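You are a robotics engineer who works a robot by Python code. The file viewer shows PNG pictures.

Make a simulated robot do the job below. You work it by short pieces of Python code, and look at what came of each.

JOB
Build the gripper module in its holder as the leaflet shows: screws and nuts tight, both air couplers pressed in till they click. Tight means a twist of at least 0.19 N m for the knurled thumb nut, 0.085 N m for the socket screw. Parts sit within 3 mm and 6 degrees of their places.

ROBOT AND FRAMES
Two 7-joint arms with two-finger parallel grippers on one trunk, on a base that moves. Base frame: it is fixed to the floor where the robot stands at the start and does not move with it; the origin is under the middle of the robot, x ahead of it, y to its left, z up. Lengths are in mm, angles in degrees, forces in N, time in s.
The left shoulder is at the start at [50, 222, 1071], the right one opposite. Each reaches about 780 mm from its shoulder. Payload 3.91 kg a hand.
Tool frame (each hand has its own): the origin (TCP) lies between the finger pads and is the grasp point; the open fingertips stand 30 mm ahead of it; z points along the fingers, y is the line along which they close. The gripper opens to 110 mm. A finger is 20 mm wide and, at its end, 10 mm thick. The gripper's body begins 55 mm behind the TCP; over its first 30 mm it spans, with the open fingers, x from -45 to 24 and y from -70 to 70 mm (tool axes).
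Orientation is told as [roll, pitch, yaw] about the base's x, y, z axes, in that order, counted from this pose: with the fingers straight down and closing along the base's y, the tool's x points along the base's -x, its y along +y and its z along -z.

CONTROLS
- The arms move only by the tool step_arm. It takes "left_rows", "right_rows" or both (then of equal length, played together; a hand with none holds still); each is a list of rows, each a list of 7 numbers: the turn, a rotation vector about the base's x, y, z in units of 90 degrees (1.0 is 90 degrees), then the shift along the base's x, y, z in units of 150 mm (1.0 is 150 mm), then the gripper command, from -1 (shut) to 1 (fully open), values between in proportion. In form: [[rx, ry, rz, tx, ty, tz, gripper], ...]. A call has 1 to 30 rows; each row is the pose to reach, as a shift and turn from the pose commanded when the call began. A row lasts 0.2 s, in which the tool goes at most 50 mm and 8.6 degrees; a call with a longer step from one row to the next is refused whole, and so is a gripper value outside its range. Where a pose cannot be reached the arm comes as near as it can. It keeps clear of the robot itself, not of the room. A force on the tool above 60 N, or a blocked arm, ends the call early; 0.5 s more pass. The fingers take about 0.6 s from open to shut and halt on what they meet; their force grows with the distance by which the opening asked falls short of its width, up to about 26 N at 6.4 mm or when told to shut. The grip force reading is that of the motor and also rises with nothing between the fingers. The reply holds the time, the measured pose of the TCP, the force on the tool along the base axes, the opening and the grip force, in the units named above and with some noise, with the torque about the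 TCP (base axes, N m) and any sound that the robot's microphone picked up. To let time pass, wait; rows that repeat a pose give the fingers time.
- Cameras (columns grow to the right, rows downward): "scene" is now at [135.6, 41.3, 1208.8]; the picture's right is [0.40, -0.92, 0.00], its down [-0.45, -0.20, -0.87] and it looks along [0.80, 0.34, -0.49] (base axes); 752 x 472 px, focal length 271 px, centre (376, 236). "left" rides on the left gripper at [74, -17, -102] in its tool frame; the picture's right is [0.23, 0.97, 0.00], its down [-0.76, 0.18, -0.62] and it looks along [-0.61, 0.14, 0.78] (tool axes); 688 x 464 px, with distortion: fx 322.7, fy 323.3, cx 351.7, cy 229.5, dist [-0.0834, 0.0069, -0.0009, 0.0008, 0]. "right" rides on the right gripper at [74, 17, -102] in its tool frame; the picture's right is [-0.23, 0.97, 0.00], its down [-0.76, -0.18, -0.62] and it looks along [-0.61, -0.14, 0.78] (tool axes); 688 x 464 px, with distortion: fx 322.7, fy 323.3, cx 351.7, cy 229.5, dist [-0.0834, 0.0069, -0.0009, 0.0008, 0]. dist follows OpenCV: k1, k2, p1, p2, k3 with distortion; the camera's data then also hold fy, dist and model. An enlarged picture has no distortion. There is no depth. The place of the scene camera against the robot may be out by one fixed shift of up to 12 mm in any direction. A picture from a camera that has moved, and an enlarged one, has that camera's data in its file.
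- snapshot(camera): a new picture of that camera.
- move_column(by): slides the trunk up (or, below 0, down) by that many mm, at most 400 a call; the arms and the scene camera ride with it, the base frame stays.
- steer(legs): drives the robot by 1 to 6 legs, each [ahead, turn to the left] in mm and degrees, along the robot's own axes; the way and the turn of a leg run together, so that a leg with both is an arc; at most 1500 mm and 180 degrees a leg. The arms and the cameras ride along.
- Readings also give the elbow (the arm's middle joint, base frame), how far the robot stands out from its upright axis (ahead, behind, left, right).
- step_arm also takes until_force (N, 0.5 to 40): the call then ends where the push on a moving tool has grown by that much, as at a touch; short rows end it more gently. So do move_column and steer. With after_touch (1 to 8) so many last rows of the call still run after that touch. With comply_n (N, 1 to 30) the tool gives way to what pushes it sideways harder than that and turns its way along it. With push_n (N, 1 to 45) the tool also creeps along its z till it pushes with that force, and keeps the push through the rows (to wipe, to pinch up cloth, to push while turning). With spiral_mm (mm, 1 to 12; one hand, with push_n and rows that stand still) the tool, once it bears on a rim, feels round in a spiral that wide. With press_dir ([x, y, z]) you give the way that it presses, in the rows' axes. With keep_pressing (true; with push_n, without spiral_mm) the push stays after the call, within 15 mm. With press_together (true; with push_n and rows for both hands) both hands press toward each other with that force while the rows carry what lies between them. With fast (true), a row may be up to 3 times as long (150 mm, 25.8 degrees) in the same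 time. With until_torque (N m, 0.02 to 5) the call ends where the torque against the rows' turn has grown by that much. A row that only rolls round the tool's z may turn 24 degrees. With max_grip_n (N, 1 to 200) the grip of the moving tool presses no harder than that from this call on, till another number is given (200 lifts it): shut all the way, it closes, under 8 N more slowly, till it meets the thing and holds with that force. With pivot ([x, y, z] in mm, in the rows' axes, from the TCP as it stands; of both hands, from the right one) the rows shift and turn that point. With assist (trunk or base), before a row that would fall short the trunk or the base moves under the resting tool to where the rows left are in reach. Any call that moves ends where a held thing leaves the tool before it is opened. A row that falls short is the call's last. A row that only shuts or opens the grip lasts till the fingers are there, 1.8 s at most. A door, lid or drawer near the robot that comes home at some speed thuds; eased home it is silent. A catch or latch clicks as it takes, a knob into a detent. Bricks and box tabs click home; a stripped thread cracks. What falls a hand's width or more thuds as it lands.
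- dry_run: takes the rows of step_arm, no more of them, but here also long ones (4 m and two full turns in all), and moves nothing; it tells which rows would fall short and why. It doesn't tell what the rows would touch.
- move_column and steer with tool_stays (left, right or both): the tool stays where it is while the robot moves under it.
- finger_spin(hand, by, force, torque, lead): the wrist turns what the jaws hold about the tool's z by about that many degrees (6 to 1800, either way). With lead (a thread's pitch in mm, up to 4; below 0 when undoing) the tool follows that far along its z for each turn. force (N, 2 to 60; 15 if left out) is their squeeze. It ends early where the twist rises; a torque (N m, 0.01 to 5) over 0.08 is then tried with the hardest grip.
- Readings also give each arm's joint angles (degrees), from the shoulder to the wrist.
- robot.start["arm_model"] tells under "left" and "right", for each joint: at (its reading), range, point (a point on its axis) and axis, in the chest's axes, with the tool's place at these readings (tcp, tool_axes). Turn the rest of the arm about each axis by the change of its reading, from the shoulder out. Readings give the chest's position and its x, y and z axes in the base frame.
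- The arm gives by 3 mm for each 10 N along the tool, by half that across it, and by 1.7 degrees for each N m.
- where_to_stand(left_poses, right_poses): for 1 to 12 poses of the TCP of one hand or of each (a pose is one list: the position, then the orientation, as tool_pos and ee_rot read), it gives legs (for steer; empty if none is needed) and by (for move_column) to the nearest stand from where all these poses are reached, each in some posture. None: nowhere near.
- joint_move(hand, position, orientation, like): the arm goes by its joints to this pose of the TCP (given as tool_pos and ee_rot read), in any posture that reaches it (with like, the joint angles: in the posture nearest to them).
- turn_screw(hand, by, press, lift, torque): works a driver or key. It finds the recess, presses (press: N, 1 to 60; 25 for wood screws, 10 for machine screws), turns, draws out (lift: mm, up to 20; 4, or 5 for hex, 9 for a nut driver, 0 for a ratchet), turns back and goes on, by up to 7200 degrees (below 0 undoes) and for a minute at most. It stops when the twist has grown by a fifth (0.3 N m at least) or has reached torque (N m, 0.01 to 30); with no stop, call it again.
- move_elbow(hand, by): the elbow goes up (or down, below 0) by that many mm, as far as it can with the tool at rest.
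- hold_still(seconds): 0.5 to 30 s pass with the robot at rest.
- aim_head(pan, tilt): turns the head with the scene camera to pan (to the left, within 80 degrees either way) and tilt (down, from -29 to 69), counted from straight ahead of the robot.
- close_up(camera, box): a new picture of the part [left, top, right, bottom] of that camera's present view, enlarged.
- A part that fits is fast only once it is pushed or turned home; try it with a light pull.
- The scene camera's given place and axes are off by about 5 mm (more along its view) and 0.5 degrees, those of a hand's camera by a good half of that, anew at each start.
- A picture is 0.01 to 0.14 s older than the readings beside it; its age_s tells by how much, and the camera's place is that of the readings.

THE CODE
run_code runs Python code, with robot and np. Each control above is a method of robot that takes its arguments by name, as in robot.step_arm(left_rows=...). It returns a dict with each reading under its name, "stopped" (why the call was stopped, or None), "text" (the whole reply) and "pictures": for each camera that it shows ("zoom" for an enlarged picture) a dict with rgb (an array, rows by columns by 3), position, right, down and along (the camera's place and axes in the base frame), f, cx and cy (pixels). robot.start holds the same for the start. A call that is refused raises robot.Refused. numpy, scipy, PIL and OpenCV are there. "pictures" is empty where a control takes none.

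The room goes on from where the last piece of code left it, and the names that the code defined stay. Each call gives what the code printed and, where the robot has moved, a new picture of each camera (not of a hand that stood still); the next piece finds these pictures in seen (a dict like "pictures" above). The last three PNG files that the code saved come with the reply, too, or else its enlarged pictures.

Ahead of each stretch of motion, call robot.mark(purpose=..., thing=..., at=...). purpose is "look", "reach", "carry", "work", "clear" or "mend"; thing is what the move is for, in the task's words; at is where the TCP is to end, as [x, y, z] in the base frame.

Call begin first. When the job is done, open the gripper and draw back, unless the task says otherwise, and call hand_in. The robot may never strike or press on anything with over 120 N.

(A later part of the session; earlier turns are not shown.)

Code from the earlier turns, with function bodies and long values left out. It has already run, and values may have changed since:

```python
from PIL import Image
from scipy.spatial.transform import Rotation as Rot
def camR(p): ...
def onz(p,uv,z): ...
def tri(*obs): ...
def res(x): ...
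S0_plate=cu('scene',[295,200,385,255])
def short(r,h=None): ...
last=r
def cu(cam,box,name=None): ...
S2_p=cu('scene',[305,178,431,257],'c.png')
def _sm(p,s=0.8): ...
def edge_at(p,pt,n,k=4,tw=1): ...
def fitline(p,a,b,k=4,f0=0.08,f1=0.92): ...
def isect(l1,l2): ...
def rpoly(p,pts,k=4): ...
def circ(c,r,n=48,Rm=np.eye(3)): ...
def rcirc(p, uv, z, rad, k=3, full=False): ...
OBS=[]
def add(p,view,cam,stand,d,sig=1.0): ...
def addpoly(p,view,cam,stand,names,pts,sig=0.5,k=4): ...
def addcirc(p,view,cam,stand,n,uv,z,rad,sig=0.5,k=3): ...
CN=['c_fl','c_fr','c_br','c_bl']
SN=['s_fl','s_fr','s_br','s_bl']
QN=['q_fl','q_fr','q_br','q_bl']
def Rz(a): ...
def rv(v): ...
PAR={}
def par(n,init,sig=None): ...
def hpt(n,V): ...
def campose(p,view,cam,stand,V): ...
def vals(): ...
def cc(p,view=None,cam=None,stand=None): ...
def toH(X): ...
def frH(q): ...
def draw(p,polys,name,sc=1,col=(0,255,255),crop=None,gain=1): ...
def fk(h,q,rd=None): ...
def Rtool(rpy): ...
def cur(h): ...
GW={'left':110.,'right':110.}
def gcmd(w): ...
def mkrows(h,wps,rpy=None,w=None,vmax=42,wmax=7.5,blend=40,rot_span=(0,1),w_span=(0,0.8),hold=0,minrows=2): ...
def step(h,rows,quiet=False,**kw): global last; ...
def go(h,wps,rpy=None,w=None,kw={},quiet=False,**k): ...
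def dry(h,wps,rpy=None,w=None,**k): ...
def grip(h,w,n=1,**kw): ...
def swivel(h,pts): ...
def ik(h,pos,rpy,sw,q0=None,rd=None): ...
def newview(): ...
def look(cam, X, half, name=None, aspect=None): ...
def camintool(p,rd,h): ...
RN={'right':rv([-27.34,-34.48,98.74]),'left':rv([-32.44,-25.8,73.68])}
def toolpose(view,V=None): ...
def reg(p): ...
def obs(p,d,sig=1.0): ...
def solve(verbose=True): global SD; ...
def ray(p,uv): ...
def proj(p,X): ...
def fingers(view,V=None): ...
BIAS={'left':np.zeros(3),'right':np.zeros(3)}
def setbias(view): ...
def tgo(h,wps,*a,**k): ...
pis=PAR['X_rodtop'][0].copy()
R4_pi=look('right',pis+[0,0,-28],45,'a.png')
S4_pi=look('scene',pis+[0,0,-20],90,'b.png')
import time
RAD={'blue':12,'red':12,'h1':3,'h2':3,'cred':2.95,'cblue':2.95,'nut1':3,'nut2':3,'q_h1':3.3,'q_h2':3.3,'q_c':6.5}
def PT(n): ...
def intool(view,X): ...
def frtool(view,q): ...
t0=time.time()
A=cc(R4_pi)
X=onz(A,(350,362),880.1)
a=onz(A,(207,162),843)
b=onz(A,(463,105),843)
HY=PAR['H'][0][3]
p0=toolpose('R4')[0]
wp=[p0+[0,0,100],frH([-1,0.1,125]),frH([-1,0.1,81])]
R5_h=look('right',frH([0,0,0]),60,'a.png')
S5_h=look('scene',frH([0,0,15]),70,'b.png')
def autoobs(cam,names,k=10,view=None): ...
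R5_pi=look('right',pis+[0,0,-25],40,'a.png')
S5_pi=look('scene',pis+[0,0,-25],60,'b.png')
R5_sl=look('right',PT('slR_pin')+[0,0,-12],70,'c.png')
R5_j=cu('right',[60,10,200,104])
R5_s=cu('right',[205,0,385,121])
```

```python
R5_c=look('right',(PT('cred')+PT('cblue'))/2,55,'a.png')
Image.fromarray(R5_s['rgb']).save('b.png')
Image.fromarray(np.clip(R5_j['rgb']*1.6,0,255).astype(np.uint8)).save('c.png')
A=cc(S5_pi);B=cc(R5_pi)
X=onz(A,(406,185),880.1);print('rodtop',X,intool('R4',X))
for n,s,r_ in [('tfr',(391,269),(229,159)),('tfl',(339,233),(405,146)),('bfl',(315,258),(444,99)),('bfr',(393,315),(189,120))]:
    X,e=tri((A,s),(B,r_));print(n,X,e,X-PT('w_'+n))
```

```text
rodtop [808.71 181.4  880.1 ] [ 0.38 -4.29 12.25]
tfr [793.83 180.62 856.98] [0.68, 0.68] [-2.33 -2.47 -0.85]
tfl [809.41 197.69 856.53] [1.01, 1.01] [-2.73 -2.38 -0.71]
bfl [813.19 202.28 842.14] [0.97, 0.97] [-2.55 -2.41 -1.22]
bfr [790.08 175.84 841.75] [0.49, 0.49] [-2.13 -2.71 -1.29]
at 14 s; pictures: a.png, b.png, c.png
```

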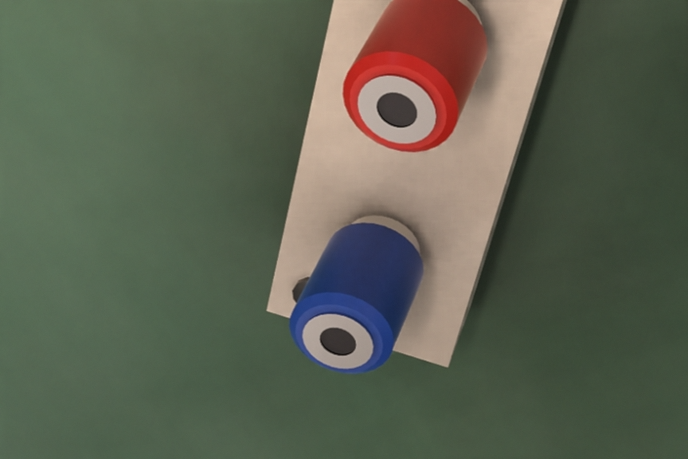

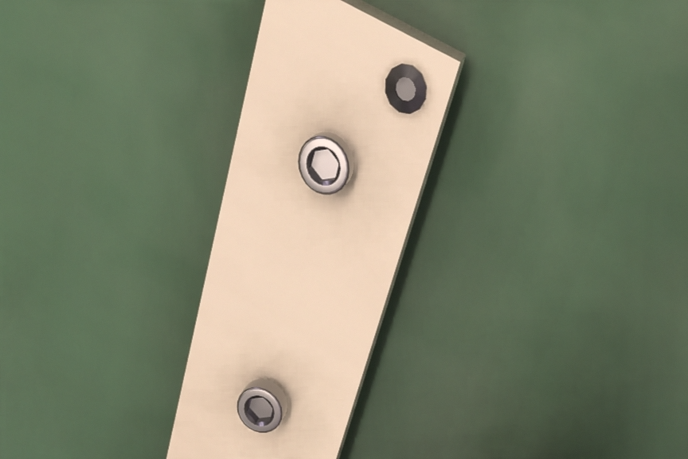

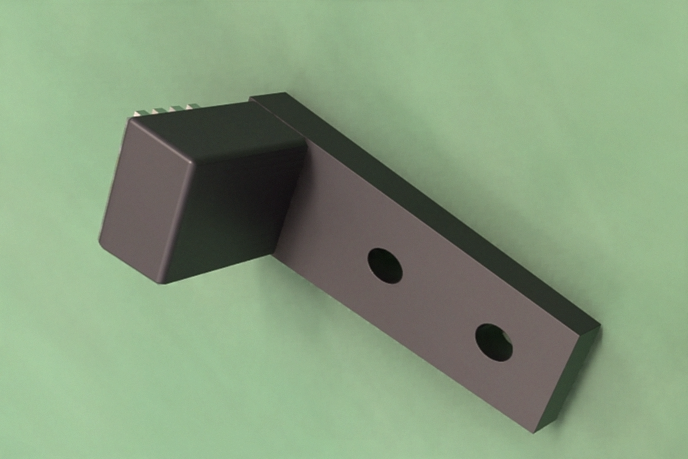

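```python
OBS[:]=[o for o in OBS if o[1]!='R5']
obs(R5_c,{'cred':(397,109.5),'cblue':(338,341),'r_br':(448,367),'r_fr':(266,311)},1.0)
obs(R5_s,{'scr1':(323.5,165),'scr2':(259.5,410.5),'rs1':(405.5,89.5),'r_bl':(461,60)},1.0)
obs(R5_sl,{'slR_stud':(332,205),'slR_pin':(390,132)},1.5)
S5_pi['view']='S5';S5_h['view']='S5'
obs(S5_pi,{'scr1':(277,419),'scr2':(439,412),'cred':(628.5,351.5),'rs1':(207,415),'r_bl':(173,403),'x_tfr':(391,269),'x_tfl':(339,233),'x_bfl':(315,258),'x_bfr':(393,315)},1.2)
obs(R5_pi,{'x_tfr':(229,159),'x_tfl':(405,146),'x_bfl':(444,99),'x_bfr':(189,120)},1.5)
autoobs('scene',['blue','red','h1','h2'])
solve(['H','ct_r','v_R5','v_S5','X_sl'])
dd=np.mean([PT('x_'+n)-PT('w_'+n) for n in('tfr','tfl','bfl','bfr')],0);print(dd)
pis=PT('rodtop')+[dd[0],dd[1],0];print(pis,onz(cc(S5_pi),(406,185),pis[2]))
setbias('R5')
gp=np.array([pis[0],pis[1],pis[2]+9.5])
robot.mark(purpose='mend',thing='piston that slipped: grip its rod again',at=gp.tolist())
r=tgo('right',[gp+[0,0,40],gp],[0,0,-42.5],34,vmax=20,blend=20,rot_span=(0,0.6),w_span=(0,0.15))
r=grip('right',0,3)
newview()
R6_pi=look('right',pis+[0,0,-28],45,'a.png')
r=step('right',[[0,0,0,0,0,z/150,-1] for z in (1,2.5,4,6,8,8,8,8)])
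newview()
R7_pi=cu('right',[285,110,425,204],'b.png')
S7_pi=look('scene',pis+[0,0,-20],90,'c.png')
```

```text
blue d [0.06 0.37] r 11.96 ok
red d [0.09 0.36] r 11.95 ok
h1 d [0.06 0.32] r 3.09 ok
h2 d [0.11 0.35] r 3.09 ok
rms 0.44433839214122883
H [499.16 399.09 874.13  20.65] +- [0.4  0.32 0.63 0.05]
X_slL_stud [632.86 878.85 845.  ] +- [300. 300. 300.]
X_slL_pin [637.77 817.74 852.98] +- [2.64 4.41 2.4 ]
X_slR_stud [865.94 348.52 864.57] +- [0.88 0.52 0.87]
X_slR_pin [866.62 368.3  853.15] +- [0.9  0.55 0.89]
ct_right [  79.49   19.69 -105.56   -0.07   -0.25    0.26] +- [0.27 0.19 0.51 0.07 0.06 0.06]
v_R5 [-0.31 -0.96 -0.09 -0.04  0.03 -0.11] +- [0.46 0.49 0.44 0.05 0.05 0.05]
v_S5 [ 0.02 -0.14 -0.05 -0.    0.02 -0.  ] +- [0.58 0.61 0.53 0.05 0.05 0.04]
L0 true-reading [-0.51 -0.09  0.03]
R2 true-reading [-0.34 -0.48  0.44]
L2 true-reading [ 0.57 -0.1  -0.68]
R3 true-reading [0.03 0.42 0.37]
R4 true-reading [ 1.61  0.19 -0.17]
R5 true-reading [-0.15 -0.68  0.07]
[-3.68 -3.02  0.1 ]
[808.92 181.17 880.23] [808.5  181.67 880.23]
bias right [-0.15 -0.68  0.07]
t=15.9 stopped=None
 right pos [809.1, 182.0, 889.5] rot [-0.1, 0.3, -42.4] F [-0.2, 0.3, 0.4] T [0.02, -0.01, 0.02] w 34.1 gf 0.1
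   q [101.4, 69.2, -103.1, 92.0, -85.8, 87.5, -76.0] elbow [654.5, -62.0, 1088.8]
  >> ["right joints allow a turn about the tool's z of: [240.0, -90.0]"]
t=16.8 stopped=None
 right pos [809.1, 182.0, 889.5] rot [-0.1, 0.3, -42.4] F [0.8, 0.1, -0.6] T [0.0, 0.05, 0.02] w 11.2 gf 25.7
   q [101.4, 69.2, -103.1, 92.0, -85.8, 87.5, -76.0] elbow [654.5, -62.0, 1088.8]
  >> ["right joints allow a turn about the tool's z of: [240.0, -90.0]"]
t=18.5 stopped=None
 right pos [808.8, 181.2, 897.5] rot [-0.1, 0.3, -42.4] F [-0.7, -0.5, -2.3] T [0.0, -0.02, -0.02] w 11.2 gf 25.5
   q [102.1, 69.2, -102.6, 92.1, -85.5, 88.7, -75.8] elbow [656.8, -60.7, 1092.6]
  >> ["right joints allow a turn about the tool's z of: [240.0, -90.0]"]
at 19 s; pictures: scene, right, a.png, b.png, c.png
```

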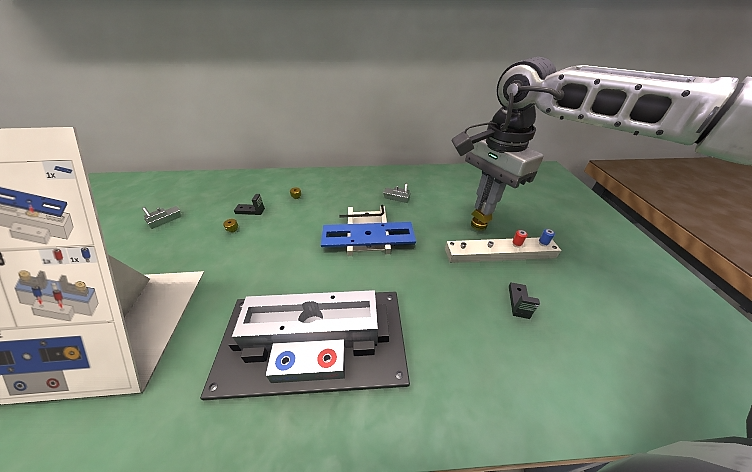

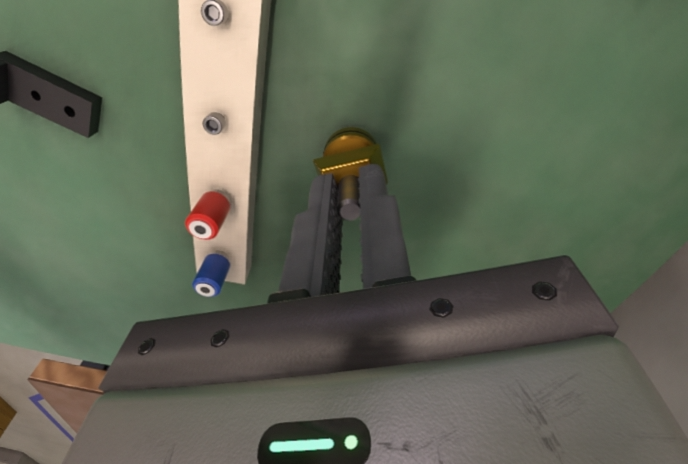

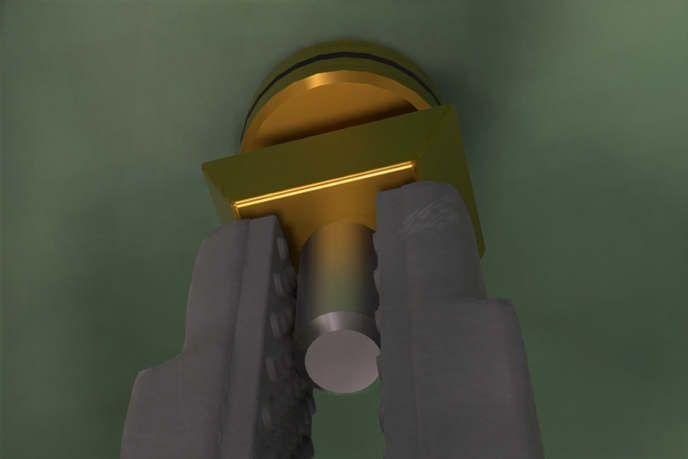

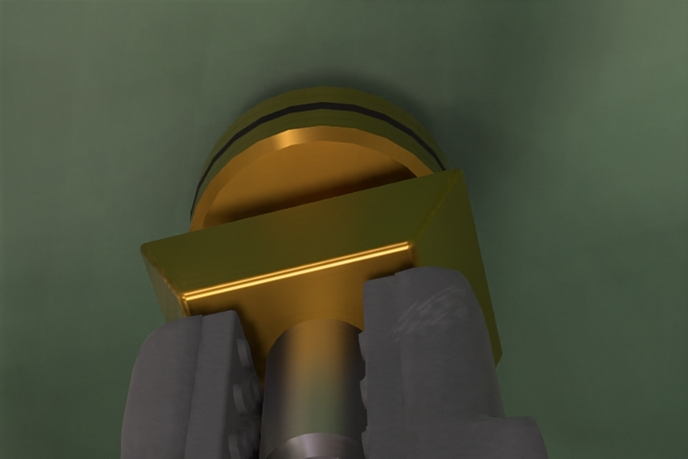

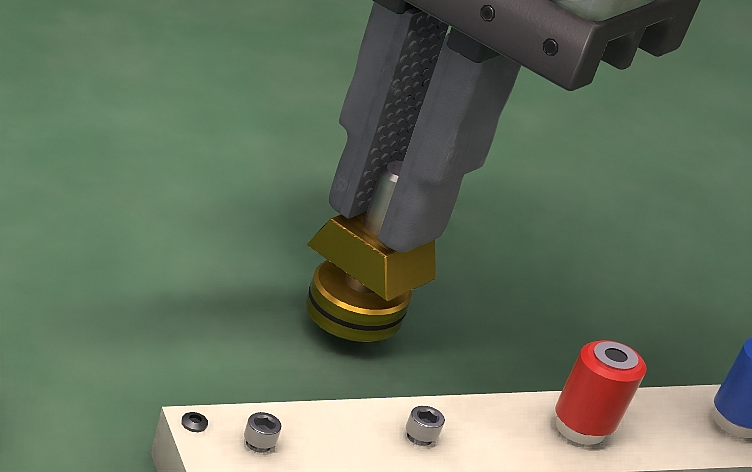

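```python
def tcam(p):
    # picture with its camera pose in the tool frame
    h=p['cam'];ct=PAR['ct_'+h][0];Rc=RN[h]@rv(ct[3:]);q=dict(p);q.pop('_R',None)
    q.update(position=ct[:3].copy(),right=Rc[:,0],down=Rc[:,1],along=Rc[:,2]);return q
R7_pi2=look('right',pis+[0,0,-20],45,'a.png')
for p,uv,e in [(R4_pi,(350,362),((207,162),(463,105))),(R6_pi,(342,361),((200,165),(456,103))),(R7_pi,None,((139,246),(463,168)))]:
    T=tcam(p)
    if uv: print(onz(T,uv,10))
    print(onz(T,e[0],47),onz(T,e[1],47))
T6=tcam(R6_pi);T7=tcam(R7_pi2)
pts=[onz(T6,u,47)[None] for u in [(342,361),(200,165),(456,103),(234,204),(414,163)]]
draw(T7,pts,'b.png')
```

```text
[ 0.58  0.23 10.  ]
[ 11.64 -16.98  47.  ] [11.59 17.89 47.  ]
[-0.31 -0.28 10.  ]
[ 10.61 -17.82  47.  ] [11.29 17.87 47.  ]
[ 10.67 -17.82  47.  ] [11.28 17.65 47.  ]
at 19 s; pictures: a.png, b.png
```

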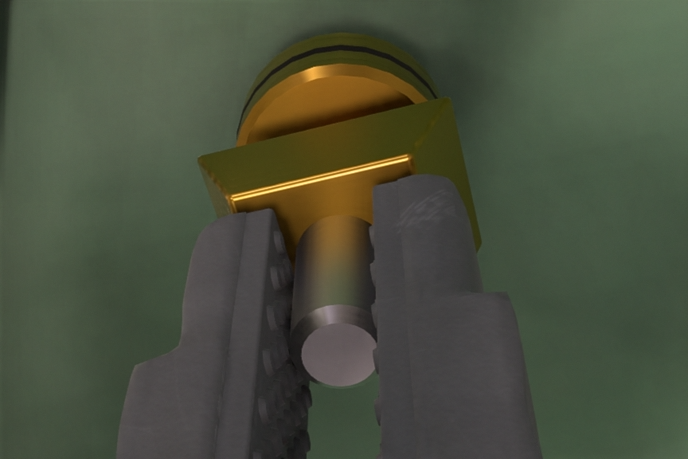

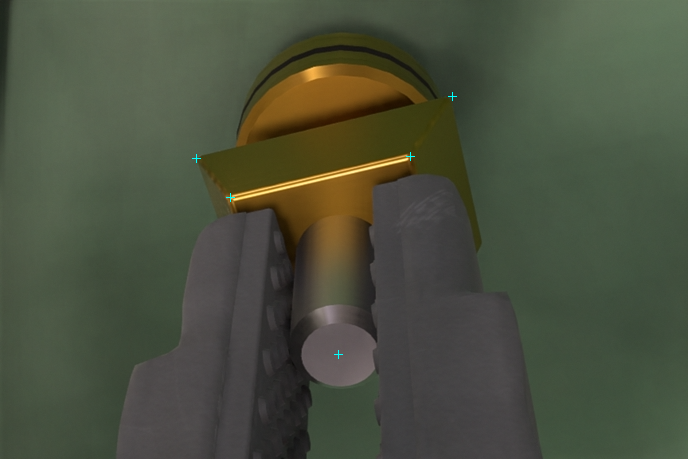

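```python
def mkrows(h,wps,rpy=None,w=None,vmax=42,wmax=7.5,blend=40,rot_span=(0,1),w_span=(0,0.8),hold=0,minrows=2,ramp=2.4,ramp2=None):
    p0,Rc=cur(h);P_=[p0]+[np.array(x,float) for x in wps]
    pts=[P_[0]]
    for i in range(1,len(P_)-1):
        a,b,c=P_[i-1],P_[i],P_[i+1];la=np.linalg.norm(b-a);lc=np.linalg.norm(c-b)
        s=b+(a-b)/la*min(blend,la*0.5);e=b+(c-b)/lc*min(blend,lc*0.5)
        for t in np.linspace(0,1,12): pts.append((1-t)**2*s+2*t*(1-t)*b+t*t*e)
    pts.append(P_[-1]);pts=np.array(pts)
    s=np.r_[0,np.cumsum(np.linalg.norm(np.diff(pts,axis=0),axis=1))];Ln=max(s[-1],1e-6)
    u=np.linspace(0,1,400);X=np.stack([np.interp(u*Ln,s,pts[:,k]) for k in range(3)],1)
    dr=np.zeros(3) if rpy is None else np.degrees(Rot.from_matrix(Rtool(rpy)@Rc.T).as_rotvec())
    fr=np.clip((u-rot_span[0])/(rot_span[1]-rot_span[0]),0,1)
    cost=np.r_[0,np.cumsum(np.maximum(np.linalg.norm(np.diff(X,axis=0),axis=1)/vmax,np.diff(fr)*np.linalg.norm(dr)/wmax)+1e-9)]
    T=cost[-1];n=minrows
    while True:
        vv=np.minimum(1,np.minimum(np.arange(1,n+1)/ramp,np.arange(n,0,-1)/(ramp2 or ramp)))
        if vv.sum()>=T: break
        n+=1
    tt=np.cumsum(vv)/vv.sum()*T
    uu=np.interp(tt,cost,u);w0=GW[h];w1=w0 if w is None else w;rows=[]
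    for x in uu:
        pos=np.array([np.interp(x,u,X[:,k]) for k in range(3)]);f=np.interp(x,u,fr)
        fw=np.clip((x-w_span[0])/(w_span[1]-w_span[0]),0,1)
        rows.append([*(dr*f/90),*((pos-p0)/150),gcmd(w0+(w1-w0)*fw)])
    rows+= [rows[-1]]*hold
    return [[float(v) for v in r_] for r_ in rows]
BIAS['right']=np.array([0.1,0,0.])
robot.mark(purpose='carry',thing='piston with wedge into the bore of the housing',at=frH([-0.6,0,31.5]).tolist())
p0=cur('right')[0]
wp=[p0+[0,0,70],frH([-0.6,0.1,118]),frH([-0.6,0.1,78])]
r=tgo('right',wp,[0,0,19.6],blend=50,rot_span=(0.1,0.9),vmax=34,ramp=6,ramp2=4)
newview()
if not r['stopped']:
    autoobs('right',['blue','red','h1'],k=14)
    R8_h=look('right',frH([0,0,10]),50,'a.png');reg(R8_h)
    R8_w=look('right',frH([0,0,0]),115,'c.png')
    S8_h=look('scene',frH([0,0,15]),70,'b.png');S8_h['view']='S5'
```

```text
t=22.5 stopped=None
 right pos [499.1, 399.3, 951.2] rot [0.1, -0.3, 19.6] F [-0.4, -1.1, -2.6] T [0.0, -0.01, 0.0] w 11.2 gf 26.5
   q [107.5, 24.0, -94.0, 113.9, -74.5, 86.5, -71.4] elbow [660.3, 160.9, 1153.4]
  >> ["right joints allow a turn about the tool's z of: [280.0, -100.0]"]
blue d [ 0.25 -1.52] r 11.99 ok
red d [ 0.21 -1.68] r 11.99 ok
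h1 d [ 0.41 -1.45] r 3.13 ok
at 23 s; pictures: scene, right, a.png, c.png, b.png
```

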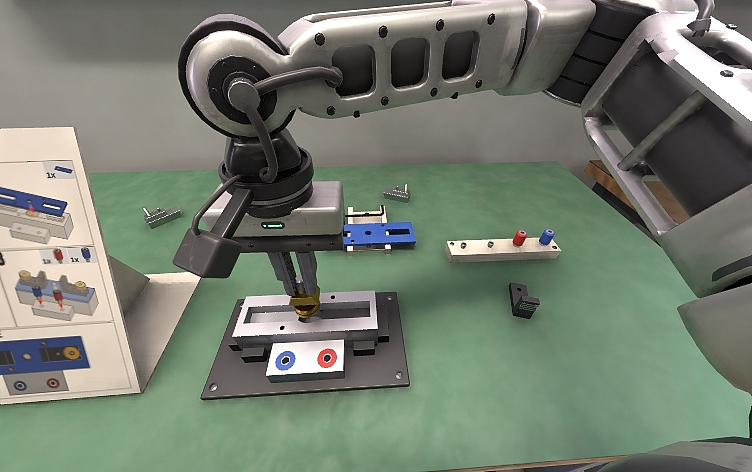

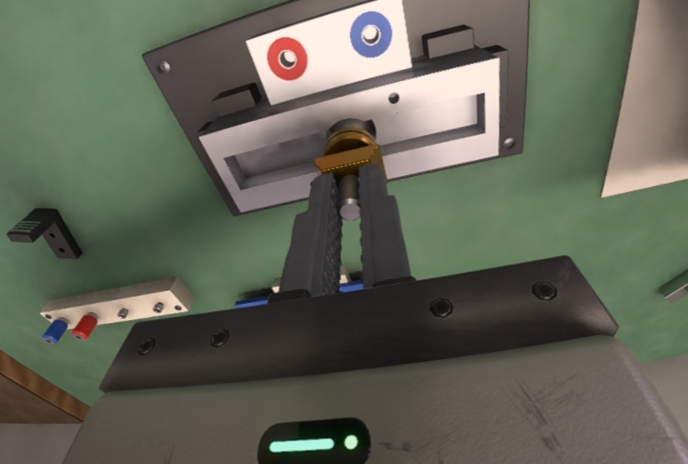

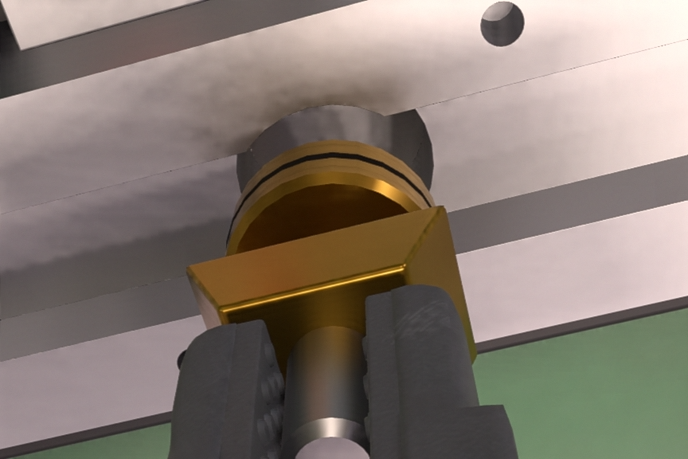

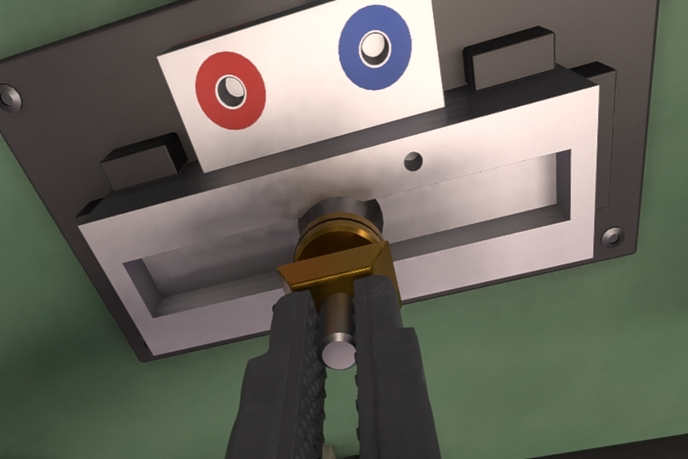

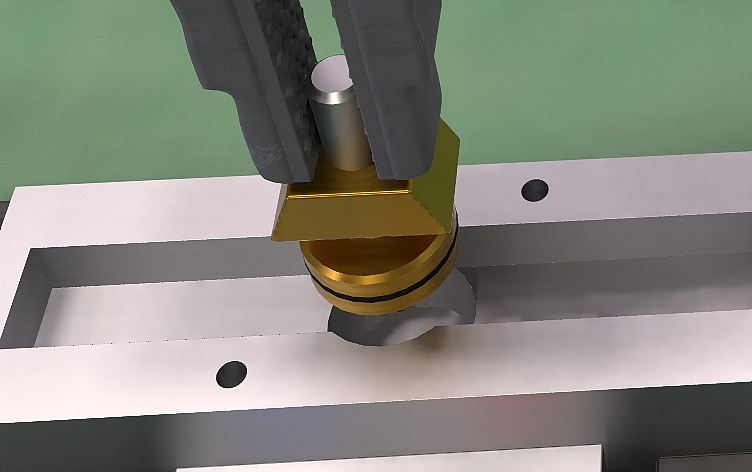

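```python
RAD['h1']=RAD['h2']=3.1
S8_h['view']='S8'
autoobs('scene',['blue','red','h1','h2'])
solve([])
def autoquad(p,names,k=4,sig=0.6,skip=()):
    c=cc(p);pr=proj(c,[PT(n) for n in names]);q=rpoly(p,pr,k);print(names[0],np.round(np.array(q)-pr,1).tolist())
    obs(p,{n:u for n,u,v in zip(names,q,pr) if np.linalg.norm(u-v)<4 and n not in skip},sig)
autoquad(R8_w,CN);autoquad(R8_w,SN)
obs(S8_h,{('R8',1,1):(313,181),('R8',1,-1):(378,178)},1.5)
obs(R8_h,{('R8',1,1):(365,297),('R8',1,-1):(265,319)},1.5)
solve(['H','dim','ct_r','m_r','v_R8','fin'])
A=cc(S8_h);B=cc(R8_h)
for n,s,r_ in [('bl',(271,240),(443,206)),('br',(452,234),(186,266)),('tl',(288,196),(405,266)),('tr',(411,192),(221,309))]:
    X,e=tri((A,s),(B,r_));print(n,toH(X),e,intool('R8',X))
t,Rt=toolpose('R8');print('tool',toH(t),'piston bottom',toH(frtool('R8',[-0.65,-0.1,69.5])))
pol=[circ(frtool('R8',[-0.65,-0.1,z]),r_) for z,r_ in((9.5,4.5),(59,16),(68,16))]+[(circ(frH([0,0,0]),16.3),(255,0,255))]
draw(A,pol,'a.png');draw(B,pol,'b.png')
```

```text
blue d [0.09 0.12] r 11.96 ok
red d [0.11 0.08] r 11.95 ok
h1 d [0.11 0.05] r 3.07 ok
h2 d [0.15 0.05] r 3.07 ok
rms 0.4411831155682352
R2 true-reading [-0.46 -0.41  0.31]
L2 true-reading [ 0.48 -0.06 -0.72]
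R3 true-reading [0.12 0.47 0.21]
R4 true-reading [ 1.69  0.28 -0.3 ]
R5 true-reading [-0.07 -0.61 -0.06]
R8 true-reading [ 0.41 -0.48  0.81]
c_fl [[-0.6, 1.0], [0.6, 0.2], [-0.1, -0.3], [-0.6, 0.1]]
s_fl [[-0.8, -0.5], [0.5, 0.1], [0.2, -0.1], [-0.6, 0.1]]
rms 0.44987374511457745
H [499.17 399.14 873.84  20.65] +- [0.35 0.29 0.59 0.05]
dim [ 58.32 176.22  21.01  30.01  24.66 160.02 -51.9   25.03 -22.1  -67.93  44.88] +- [0.11 0.19 0.06 0.05 0.11 0.18 0.08 0.04 0.1  0.1  0.06]
m_right [ 1.07 -4.14 -7.13 -0.08 -0.26  0.23] +- [0.5  0.53 0.59 0.06 0.06 0.05]
ct_right [  79.51   19.66 -105.46   -0.09   -0.24    0.25] +- [0.24 0.17 0.48 0.06 0.06 0.05]
fin [ 9.65  0.78 29.94] +- [0.09 0.08 0.39]
v_R8 [-0.03  1.26 -0.52 -0.01  0.04  0.03] +- [0.43 0.48 0.42 0.05 0.05 0.04]
R2 true-reading [-0.43 -0.45  0.27]
L2 true-reading [ 0.51 -0.09 -0.69]
R3 true-reading [0.09 0.49 0.18]
R4 true-reading [ 1.68  0.3  -0.32]
R5 true-reading [-0.1  -0.59 -0.08]
R8 true-reading [ 0.36 -0.52  1.05]
bl [-10.52  17.15  31.48] [0.02, 0.02] [11.29 17.3  46.9 ]
br [ -9.9  -18.23  29.48] [0.01, 0.01] [ 10.04 -18.07  48.83]
tl [-9.94 11.33 44.71] [0.16, 0.16] [10.52 11.52 33.65]
tr [ -9.78 -12.25  44.04] [0.02, 0.02] [  9.94 -12.06  34.28]
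tool [ 0.15 -0.45 78.41] piston bottom [ 1.25 -0.41  8.91]
at 23 s; pictures: a.png, b.png
```

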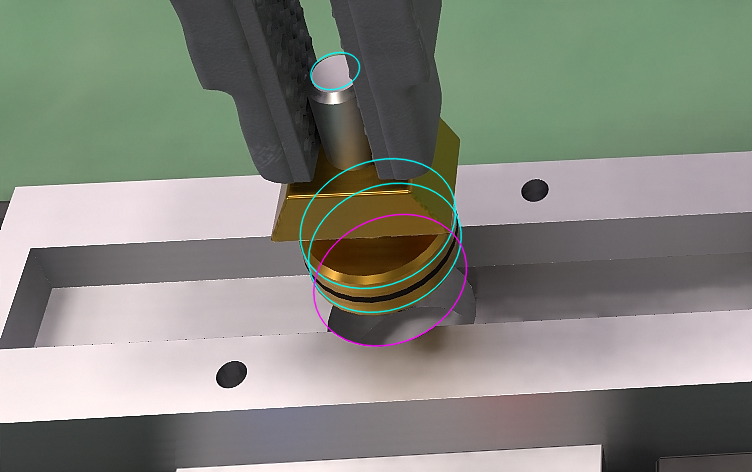

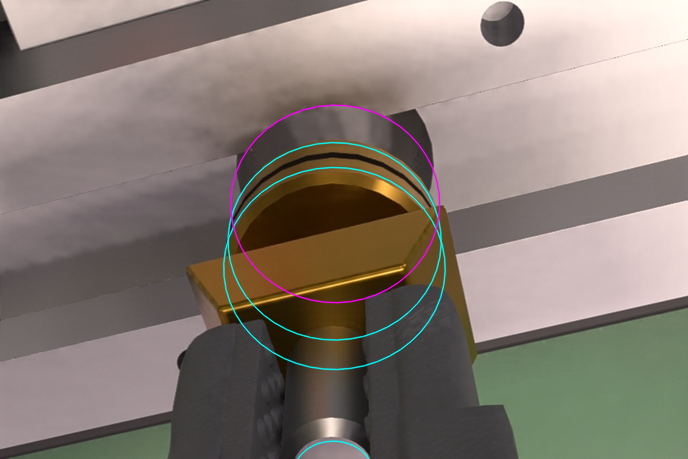

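```python
def relrows(h,offs,w=None,turn=None):
    Rh=Rz(PAR['H'][0][3]);gq=gcmd(GW[h] if w is None else w);turn=np.zeros(3) if turn is None else Rh@np.array(turn,float)
    return [[float(v) for v in (*(turn/90),*(Rh@np.array(o,float)/150),gq)] for o in offs]
def rel(h,offs,w=None,turn=None,**kw): return step(h,relrows(h,offs,w,turn),**kw)
def down(h,da,db,dz,first=2,st=4,**kw):
    zs=[first]+list(np.linspace(first,dz,int(np.ceil((dz-first)/st))+1)[1:])
    return rel(h,[[da,db,-z] for z in zs],**kw)
setbias('R8')
r=down('right',-1.1,0.4,48.5,until_force=6)
print(toH(cur('right')[0]+BIAS['right']))
newview()
R9_h=look('right',frH([0,0,5]),50,'a.png')
S9_h=look('scene',frH([0,0,5]),70,'b.png')
```

```text
bias right [ 0.36 -0.52  1.05]
t=25.5 stopped=None
 right pos [496.6, 399.7, 905.1] rot [0.1, -0.5, 19.6] F [1.1, 0.0, 2.7] T [-0.1, 0.04, 0.01] w 11.2 gf 26.1
   q [102.7, 23.5, -98.0, 115.5, -81.0, 82.4, -69.7] elbow [665.5, 163.9, 1127.6]
  >> ["right joints allow a turn about the tool's z of: [280.0, -100.0]"]
[-2.05  0.81 32.31]
at 26 s; pictures: scene, right, a.png, b.png
```

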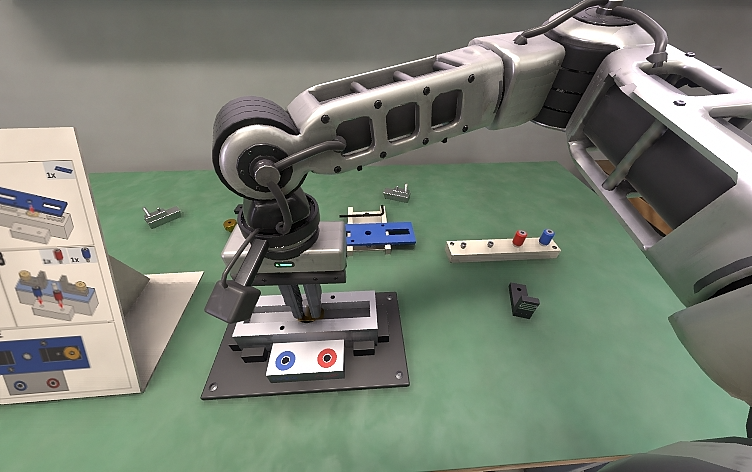

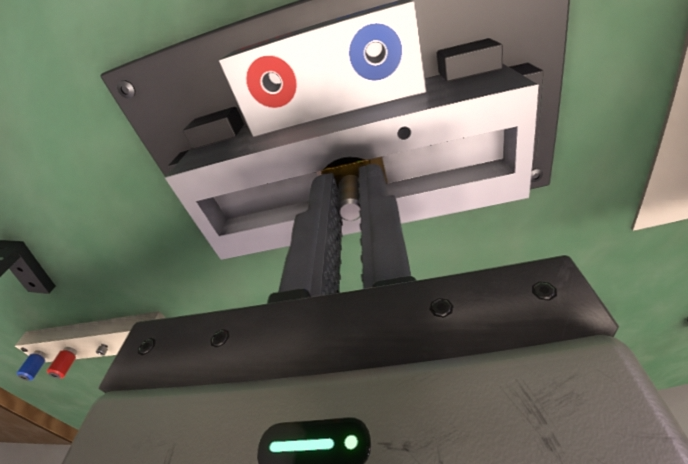

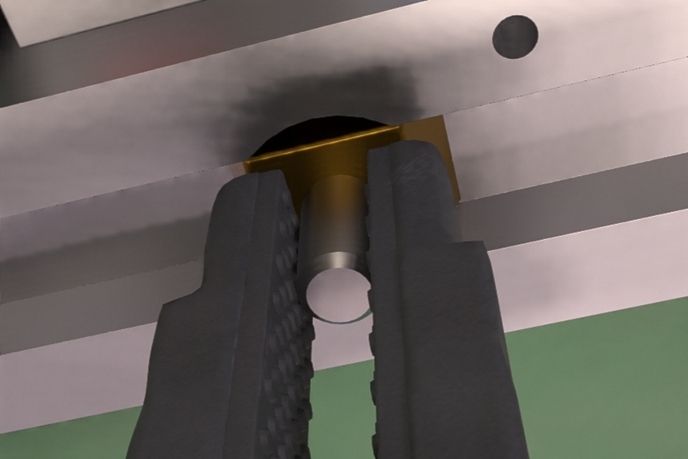

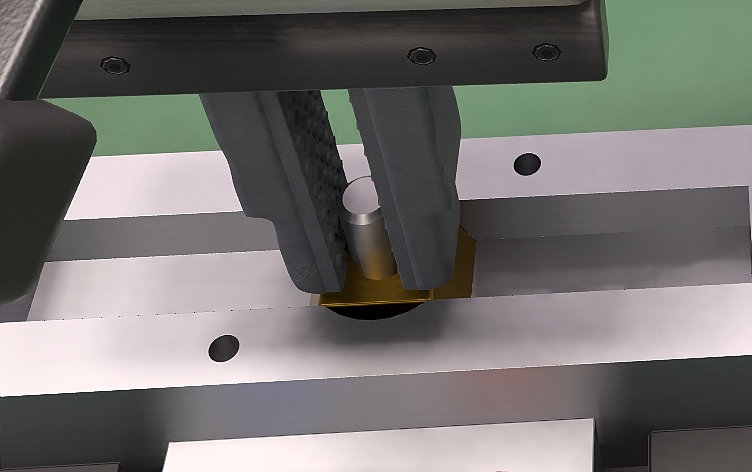

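```python
autoobs('right',['blue','red','h1'],k=14);solve([])
A=cc(S2_p,'S2');B=cc(R5_sl);C=cc(S0_plate,'S0','scene',0)
Q={}
for n,a_,b_,c_ in [('FL',(466,87),None,(534,116)),('FR',(616,116),(215,177),(676,146)),('BR',(631,86),(245,247),(701,123)),('BL',(483,58),(491,67),(563,95)),('bFR',(612,149),(189,172),(674,179)),('bFL',(476,122),None,(546,150)),('oFL',(527,72),(388,78),(592,103)),('oFR',(615,91),(246,188),(674,120)),('oBR',(625,71),(266,235),(692,106)),('oBL',(537,55),(406,132),None),('stud',(604,32),(332,205),(665,60)),('pin',(552,49),(390,132),(619,79))]:
    X,e=tri(*[(p,u) for p,u in zip((A,B,C),(a_,b_,c_)) if u]);Q[n]=(X,e)
def edgedir(c,a,b,z,**k):
    l=fitline(c,a,b,**k);s=np.sign(l[1]@(np.array(b)-np.array(a)));d=onz(c,l[0]+s*l[1]*30,z)-onz(c,l[0]-s*l[1]*30,z);return np.degrees(np.arctan2(d[1],d[0]))
ang=edgedir(B,(215,177),(440,2),Q['FR'][0][2]);print(ang,edgedir(B,(245,247),(491,67),Q['FR'][0][2]),edgedir(A,(616,116),(466,87),Q['FR'][0][2]))
for n,(X,e) in Q.items(): print(n,X,e,(X-Q['stud'][0])@Rz(ang))
```

```text
blue d [-0.29 -0.8 ] r 11.98 ok
red d [-0.29 -0.95] r 11.98 ok
h1 d [-0.17 -0.77] r 3.11 ok
rms 0.4491240269471463
L2 true-reading [ 0.37 -0.01 -0.71]
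R3 true-reading [0.09 0.59 0.04]
R4 true-reading [ 1.67  0.42 -0.44]
R5 true-reading [-0.1  -0.5  -0.18]
R8 true-reading [ 0.18 -0.43  0.92]
R9 true-reading [ 1.14 -0.71  0.63]
87.06994565783047 88.07099523115886 86.6230131603491
FL [856.71 399.84 835.58] [0.14, 0.14] [ 50.55  11.91 -28.56]
FR [853.86 339.39 835.72] [0.35, 0.72, 0.73] [ -9.97  11.66 -28.42]
BR [876.4  338.19 835.74] [0.22, 0.42, 0.4] [-10.01 -10.91 -28.4 ]
BL [880.5  399.13 834.74] [0.33, 0.16, 0.23] [ 51.05 -11.88 -29.4 ]
bFR [854.28 339.77 820.88] [0.32, 0.18, 0.23] [ -9.57  11.27 -43.26]
bFL [854.27 394.31 822.52] [0.52, 0.52] [ 44.91  14.06 -41.62]
oFL [859.19 376.01 844.74] [0.73, 0.37, 0.45] [ 26.88   8.21 -19.4 ]
oFR [857.71 341.49 844.38] [0.29, 0.52, 0.38] [ -7.67   7.93 -19.76]
oBR [872.77 340.65 844.16] [0.36, 0.63, 0.6] [ -7.74  -7.16 -19.98]
oBL [874.66 375.77 843.88] [0.33, 0.33] [ 27.43  -7.24 -20.26]
stud [866.02 348.75 864.14] [0.18, 0.09, 0.21] [0. 0. 0.]
pin [866.72 368.46 852.69] [0.15, 0.27, 0.39] [ 19.72   0.31 -11.45]
at 26 s; pictures: 157_zoom.png, 159_zoom.png, 161_zoom.png
```

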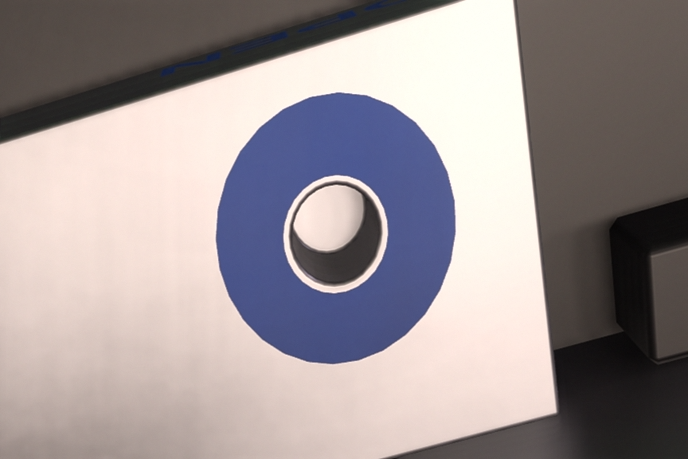

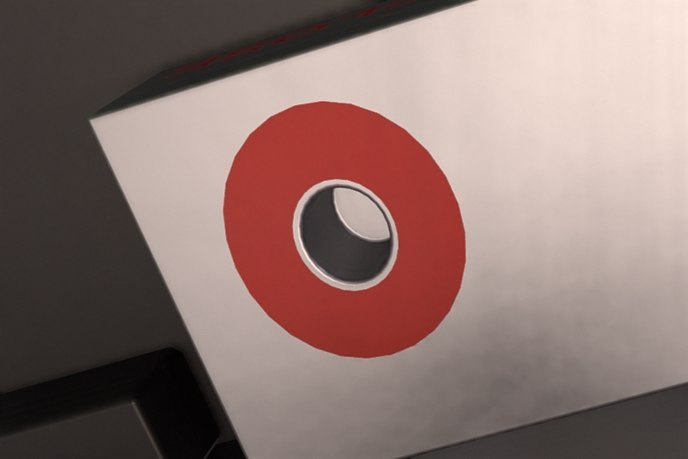

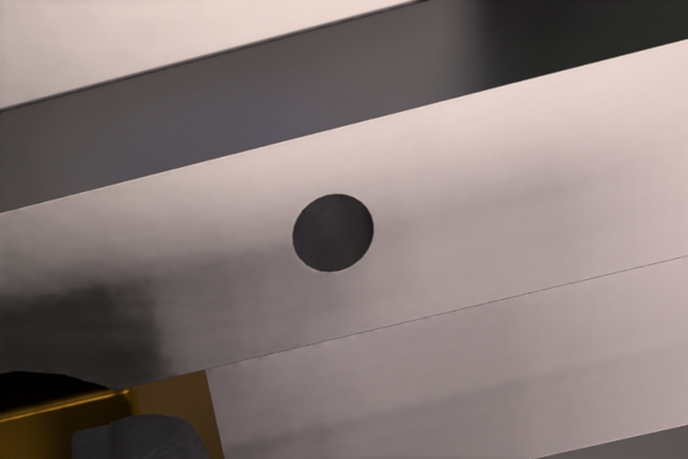

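```python
def onvert(c,uv,X):
    o,d=ray(c,uv);s=np.linalg.lstsq(np.array([d,[0,0,-1.]]).T,np.array(X)-o,rcond=None)[0];return s[1]
print('slot depth',onvert(cc(R8_w),(557,206),PT('s_bl')),onvert(cc(S8_h),(51,288),PT('s_bl')))
print('plate thick',onvert(cc(S2_p,'S2'),(661,390),PT('q_fr')),onvert(cc(S0_plate,'S0','scene',0),(628,350),PT('q_fr')),[PT(n)[2].round(1) for n in QN])
def noimg():
    Image.new('RGB',(8,8)).save('a.png')
slR=np.array([866.05,348.7,820.]);slRa=87.4
gp=slR+Rz(slRa)@[15,0,0]+[0,0,24.3-6+30]
robot.mark(purpose='clear',thing='piston, seated',at=frH([0,0,75]).tolist())
r=grip('right',32,quiet=True)
robot.mark(purpose='reach',thing='right slider (step 3)',at=gp.tolist())
BIAS['right']=np.zeros(3)
wp=[frH([0,0,100]),gp+[0,0,85],gp+[0,0,38]]
dry('right',wp,[0,0,slRa-180],36,blend=40,rot_span=(0.08,0.92))
r=tgo('right',wp,[0,0,slRa-180],36,blend=40,rot_span=(0.08,0.92))
newview()
R10=look('right',slR+Rz(slRa)@[15,0,20],60,'a.png');reg(R10)
S10=look('scene',slR+Rz(slRa)@[15,0,40],60,'b.png')
S10_h=look('scene',frH([0,0,0]),100,'c.png')
```

```text
slot depth -13.557014942494522 -15.911152843169651
plate thick -5.616079669523636 -5.569723026884599 [np.float64(839.4), np.float64(839.1), np.float64(839.6), np.float64(839.6)]
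  >> ["right joints allow a turn about the tool's z of: [280.0, -100.0]"]
19 rows; every row is in reach
t=30.8 stopped=None
 right pos [867.7, 363.0, 903.4] rot [0.1, 0.3, -92.6] F [0.2, 0.9, -0.5] T [-0.01, 0.0, -0.02] w 35.4 gf 0.0
   q [97.3, 28.3, -103.8, 42.3, -77.9, 87.5, -35.2] elbow [674.4, 144.0, 1101.3]
  >> ["right joints allow a turn about the tool's z of: [210.0, -130.0]"]
at 31 s; pictures: scene, right, a.png, b.png, c.png
```

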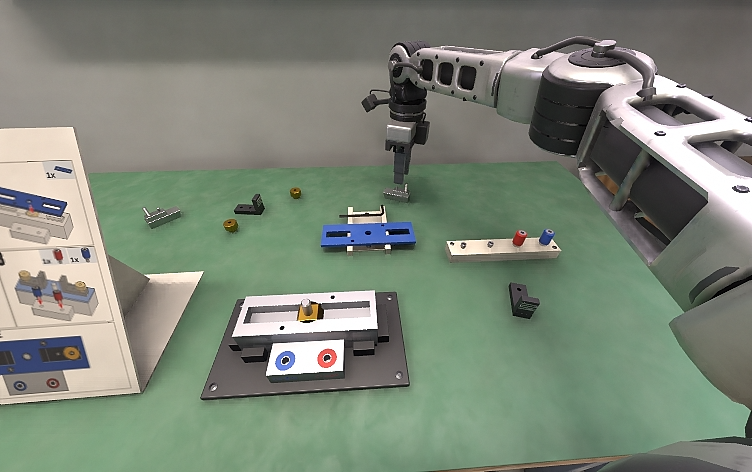

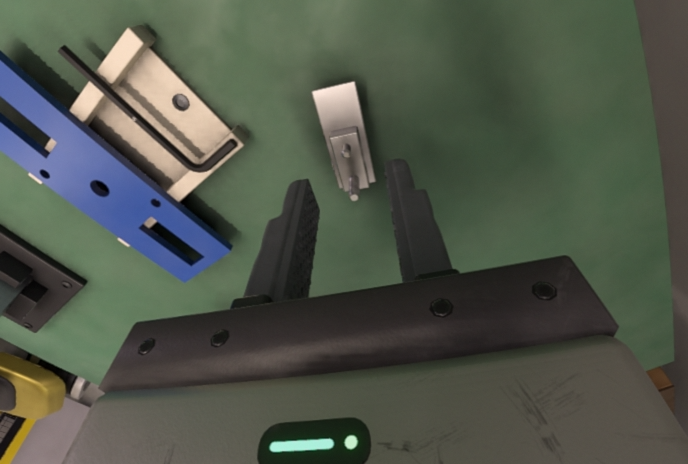

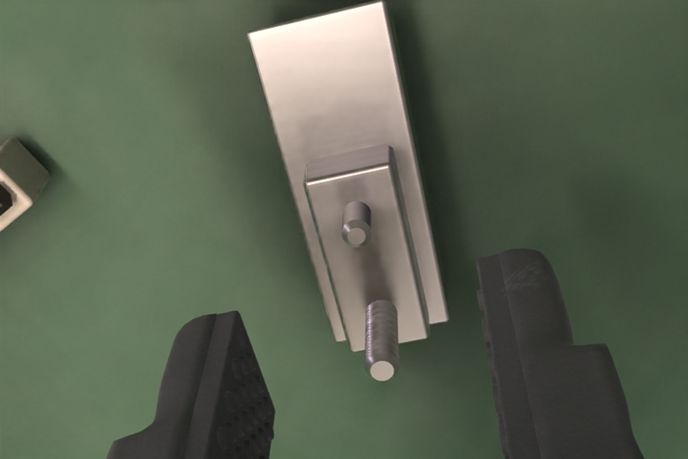

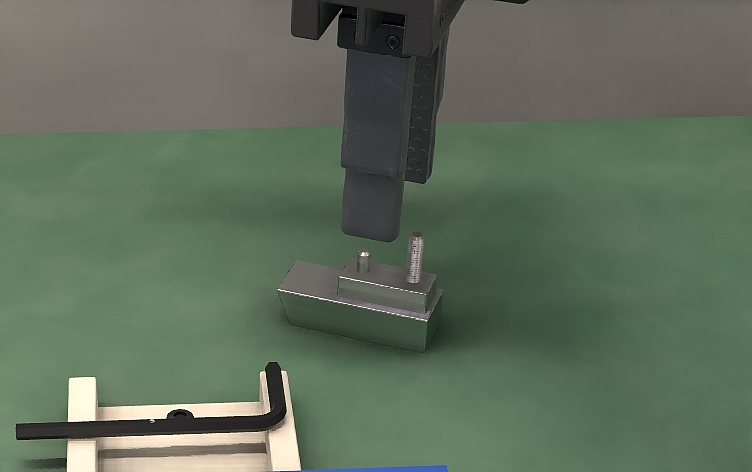

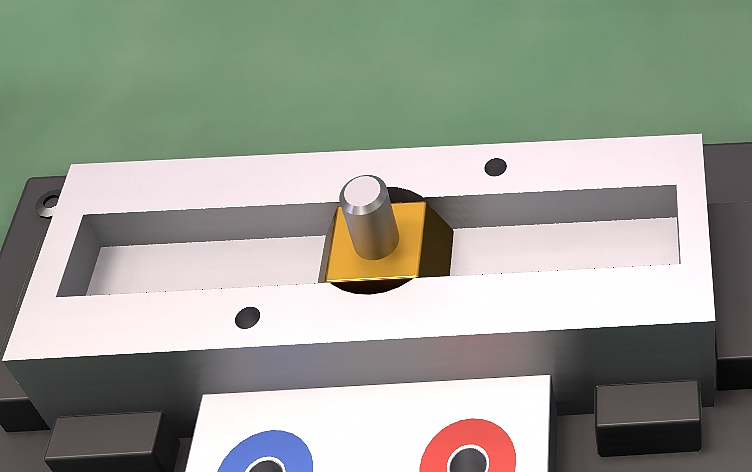

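```python
autoobs('right',['q_c','q_h1','q_h2'],k=10)
autoobs('scene',['blue','red','h1','h2'])
obs(R10,{'slR_stud':(382,371),'slR_pin':(356.5,236.5),'sl_FL':(247,35),'sl_BL':(383,1),'sl_FR':(335,341),'sl_BR':(448,321),'sl_oFL':(305,183),'sl_oBR':(427,338),('R10',1,-1):(239,310),('R10',1,1):(476,258)},1.2)
obs(S10,{'slR_stud':(416.5,234),'slR_pin':(364,251),'sl_FL':(276,289),'sl_BL':(296,261),'sl_FR':(429,320),'sl_BR':(443,290),'sl_oFL':(338,275),'sl_oBR':(437,274),('R10',-1,1):(427,184)},1.2)
obs(R5_sl,{'sl_FR':(215,177),'sl_BR':(245,247),'sl_BL':(491,67),'sl_oFL':(388,78),'sl_oBR':(266,235)},1.5)
R10_p=cu('right',[0,20,270,290],'c.png');R10_p.update(view='R10',stand=1,read=R10['read'])
cu('right',[0,300,200,464],'b.png')
solve(['H','X_slR','X_sl_','X_q'])
B=cc(R10)
a1=edgedir(B,(335,341),(247,35),835.7);a2=edgedir(B,(448,321),(383,1),835.7);print(a1,a2)
slRa=(a1+a2)/2;st=PT('slR_stud');slR=np.array([st[0],st[1],st[2]-44.2])
for n in ['slR_pin','sl_FL','sl_BL','sl_FR','sl_BR','sl_oFL','sl_oBR']: print(n,(PT(n)-slR)@Rz(slRa))
setbias('R10')
gp=slR+Rz(slRa)@[15,0,0]+[0,0,17.6+30];print(gp,toolpose('R10')[0])
```

```text
q_c d [-0.24  0.02] r 6.50 REJECTED
q_h1 d [307.43 116.92] r 3.30 REJECTED
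q_h2 d [-0.  0.] r 3.30 REJECTED
blue d [-0.13  0.23] r 11.96 ok
red d [-0.09  0.22] r 11.96 ok
h1 d [-0.16  0.17] r 3.09 ok
h2 d [-0.08  0.19] r 3.09 ok
rms 0.46534457646041055
H [498.94 399.27 873.62  20.67] +- [0.32 0.25 0.55 0.05]
X_q_fl [648.63 458.87 839.23] +- [0.98 0.82 1.  ]
X_q_fr [711.48 294.4  838.85] +- [1.11 0.45 0.99]
X_q_br [764.87 314.57 839.31] +- [1.37 0.53 1.08]
X_q_bl [702.74 479.54 839.39] +- [1.22 0.96 1.09]
X_q_c [705.95 386.28 840.1 ] +- [1.09 0.66 0.98]
X_q_h1 [676.24 407.34 839.73] +- [1.   0.69 0.98]
X_q_h2 [736.46 365.92 839.83] +- [1.37 0.65 1.13]
X_slR_stud [866.49 349.11 863.6 ] +- [0.44 0.4  0.6 ]
X_slR_pin [867.59 368.99 851.94] +- [0.45 0.4  0.61]
X_sl_FL [857.93 400.66 834.76] +- [0.47 0.46 0.78]
X_sl_BL [880.91 399.35 834.2 ] +- [0.46 0.44 0.7 ]
X_sl_FR [854.44 340.46 834.46] +- [0.45 0.42 0.69]
X_sl_BR [877.29 338.9  834.48] +- [0.46 0.43 0.7 ]
X_sl_oFL [860.6  376.88 842.99] +- [0.45 0.43 0.72]
X_sl_oBR [873.32 341.48 843.46] +- [0.46 0.42 0.68]
R3 true-reading [ 0.16  0.64 -0.09]
R4 true-reading [ 1.74  0.46 -0.56]
R5 true-reading [-0.   -0.49 -0.15]
R8 true-reading [ 0.16 -0.4   0.86]
R9 true-reading [ 1.11 -0.69  0.57]
R10 true-reading [ 0.32 -1.4   0.33]
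86.46173455585016 86.90540434037811
slR_pin [19.92  0.05 32.54]
sl_FL [50.97 11.53 15.36]
sl_BL [ 50.99 -11.48  14.8 ]
sl_FR [-9.33 11.54 15.07]
sl_BR [ -9.56 -11.37  15.08]
sl_oFL [27.39  7.5  23.59]
sl_oBR [-7.22 -7.25 24.06]
bias right [ 0.32 -1.4   0.33]
[867.36 364.08 867.  ] [868.02 361.6  903.73]
at 31 s; pictures: c.png, b.png
```

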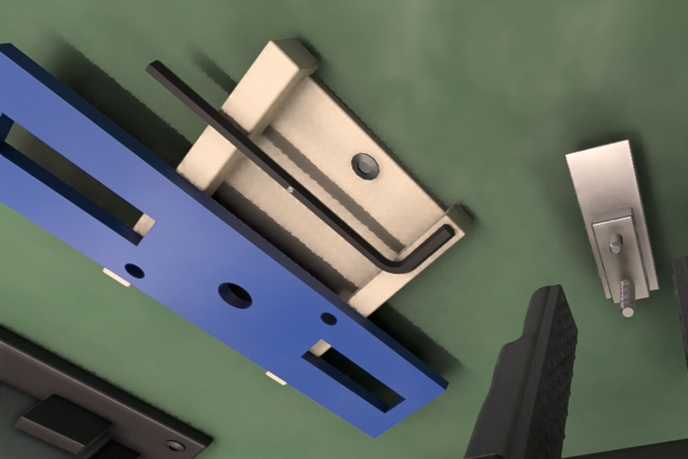

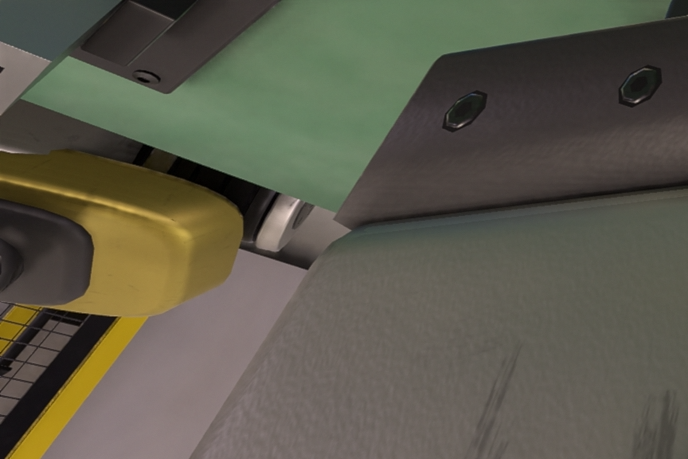

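```python
obs(R10_p,{'q_c':(235,295.5),'q_h1':(134.5,271),'q_h2':(329,319),'q_fr':(374,437),'q_br':(446,392)},1.0)
r=tgo('right',[gp+[0,0,20],gp],[0,0,slRa-180],vmax=14,blend=10,rot_span=(0,0.5))
r=grip('right',0,2)
newview()
R11=look('right',slR+Rz(slRa)@[20,0,20],55,'a.png');reg(R11)
S11=look('scene',slR+Rz(slRa)@[15,0,40],60,'b.png')
```

```text
t=32.1 stopped=None
 right pos [866.4, 365.1, 867.4] rot [-0.3, 0.3, -93.3] F [0.4, -1.4, -0.4] T [-0.01, 0.01, 0.02] w 35.4 gf 0.0
   q [93.4, 27.6, -104.0, 41.6, -78.4, 84.1, -34.3] elbow [676.1, 148.7, 1084.2]
  >> ["right joints allow a turn about the tool's z of: [210.0, -130.0]"]
t=32.8 stopped=None
 right pos [866.5, 365.1, 867.8] rot [-0.2, 0.2, -93.4] F [0.0, 1.2, 1.7] T [0.01, -0.02, -0.01] w 15.5 gf 25.5
   q [93.5, 27.6, -103.9, 41.6, -78.4, 84.1, -34.4] elbow [676.1, 148.7, 1084.2]
  >> ["right joints allow a turn about the tool's z of: [210.0, -130.0]"]
at 33 s; pictures: scene, right, a.png, b.png
```

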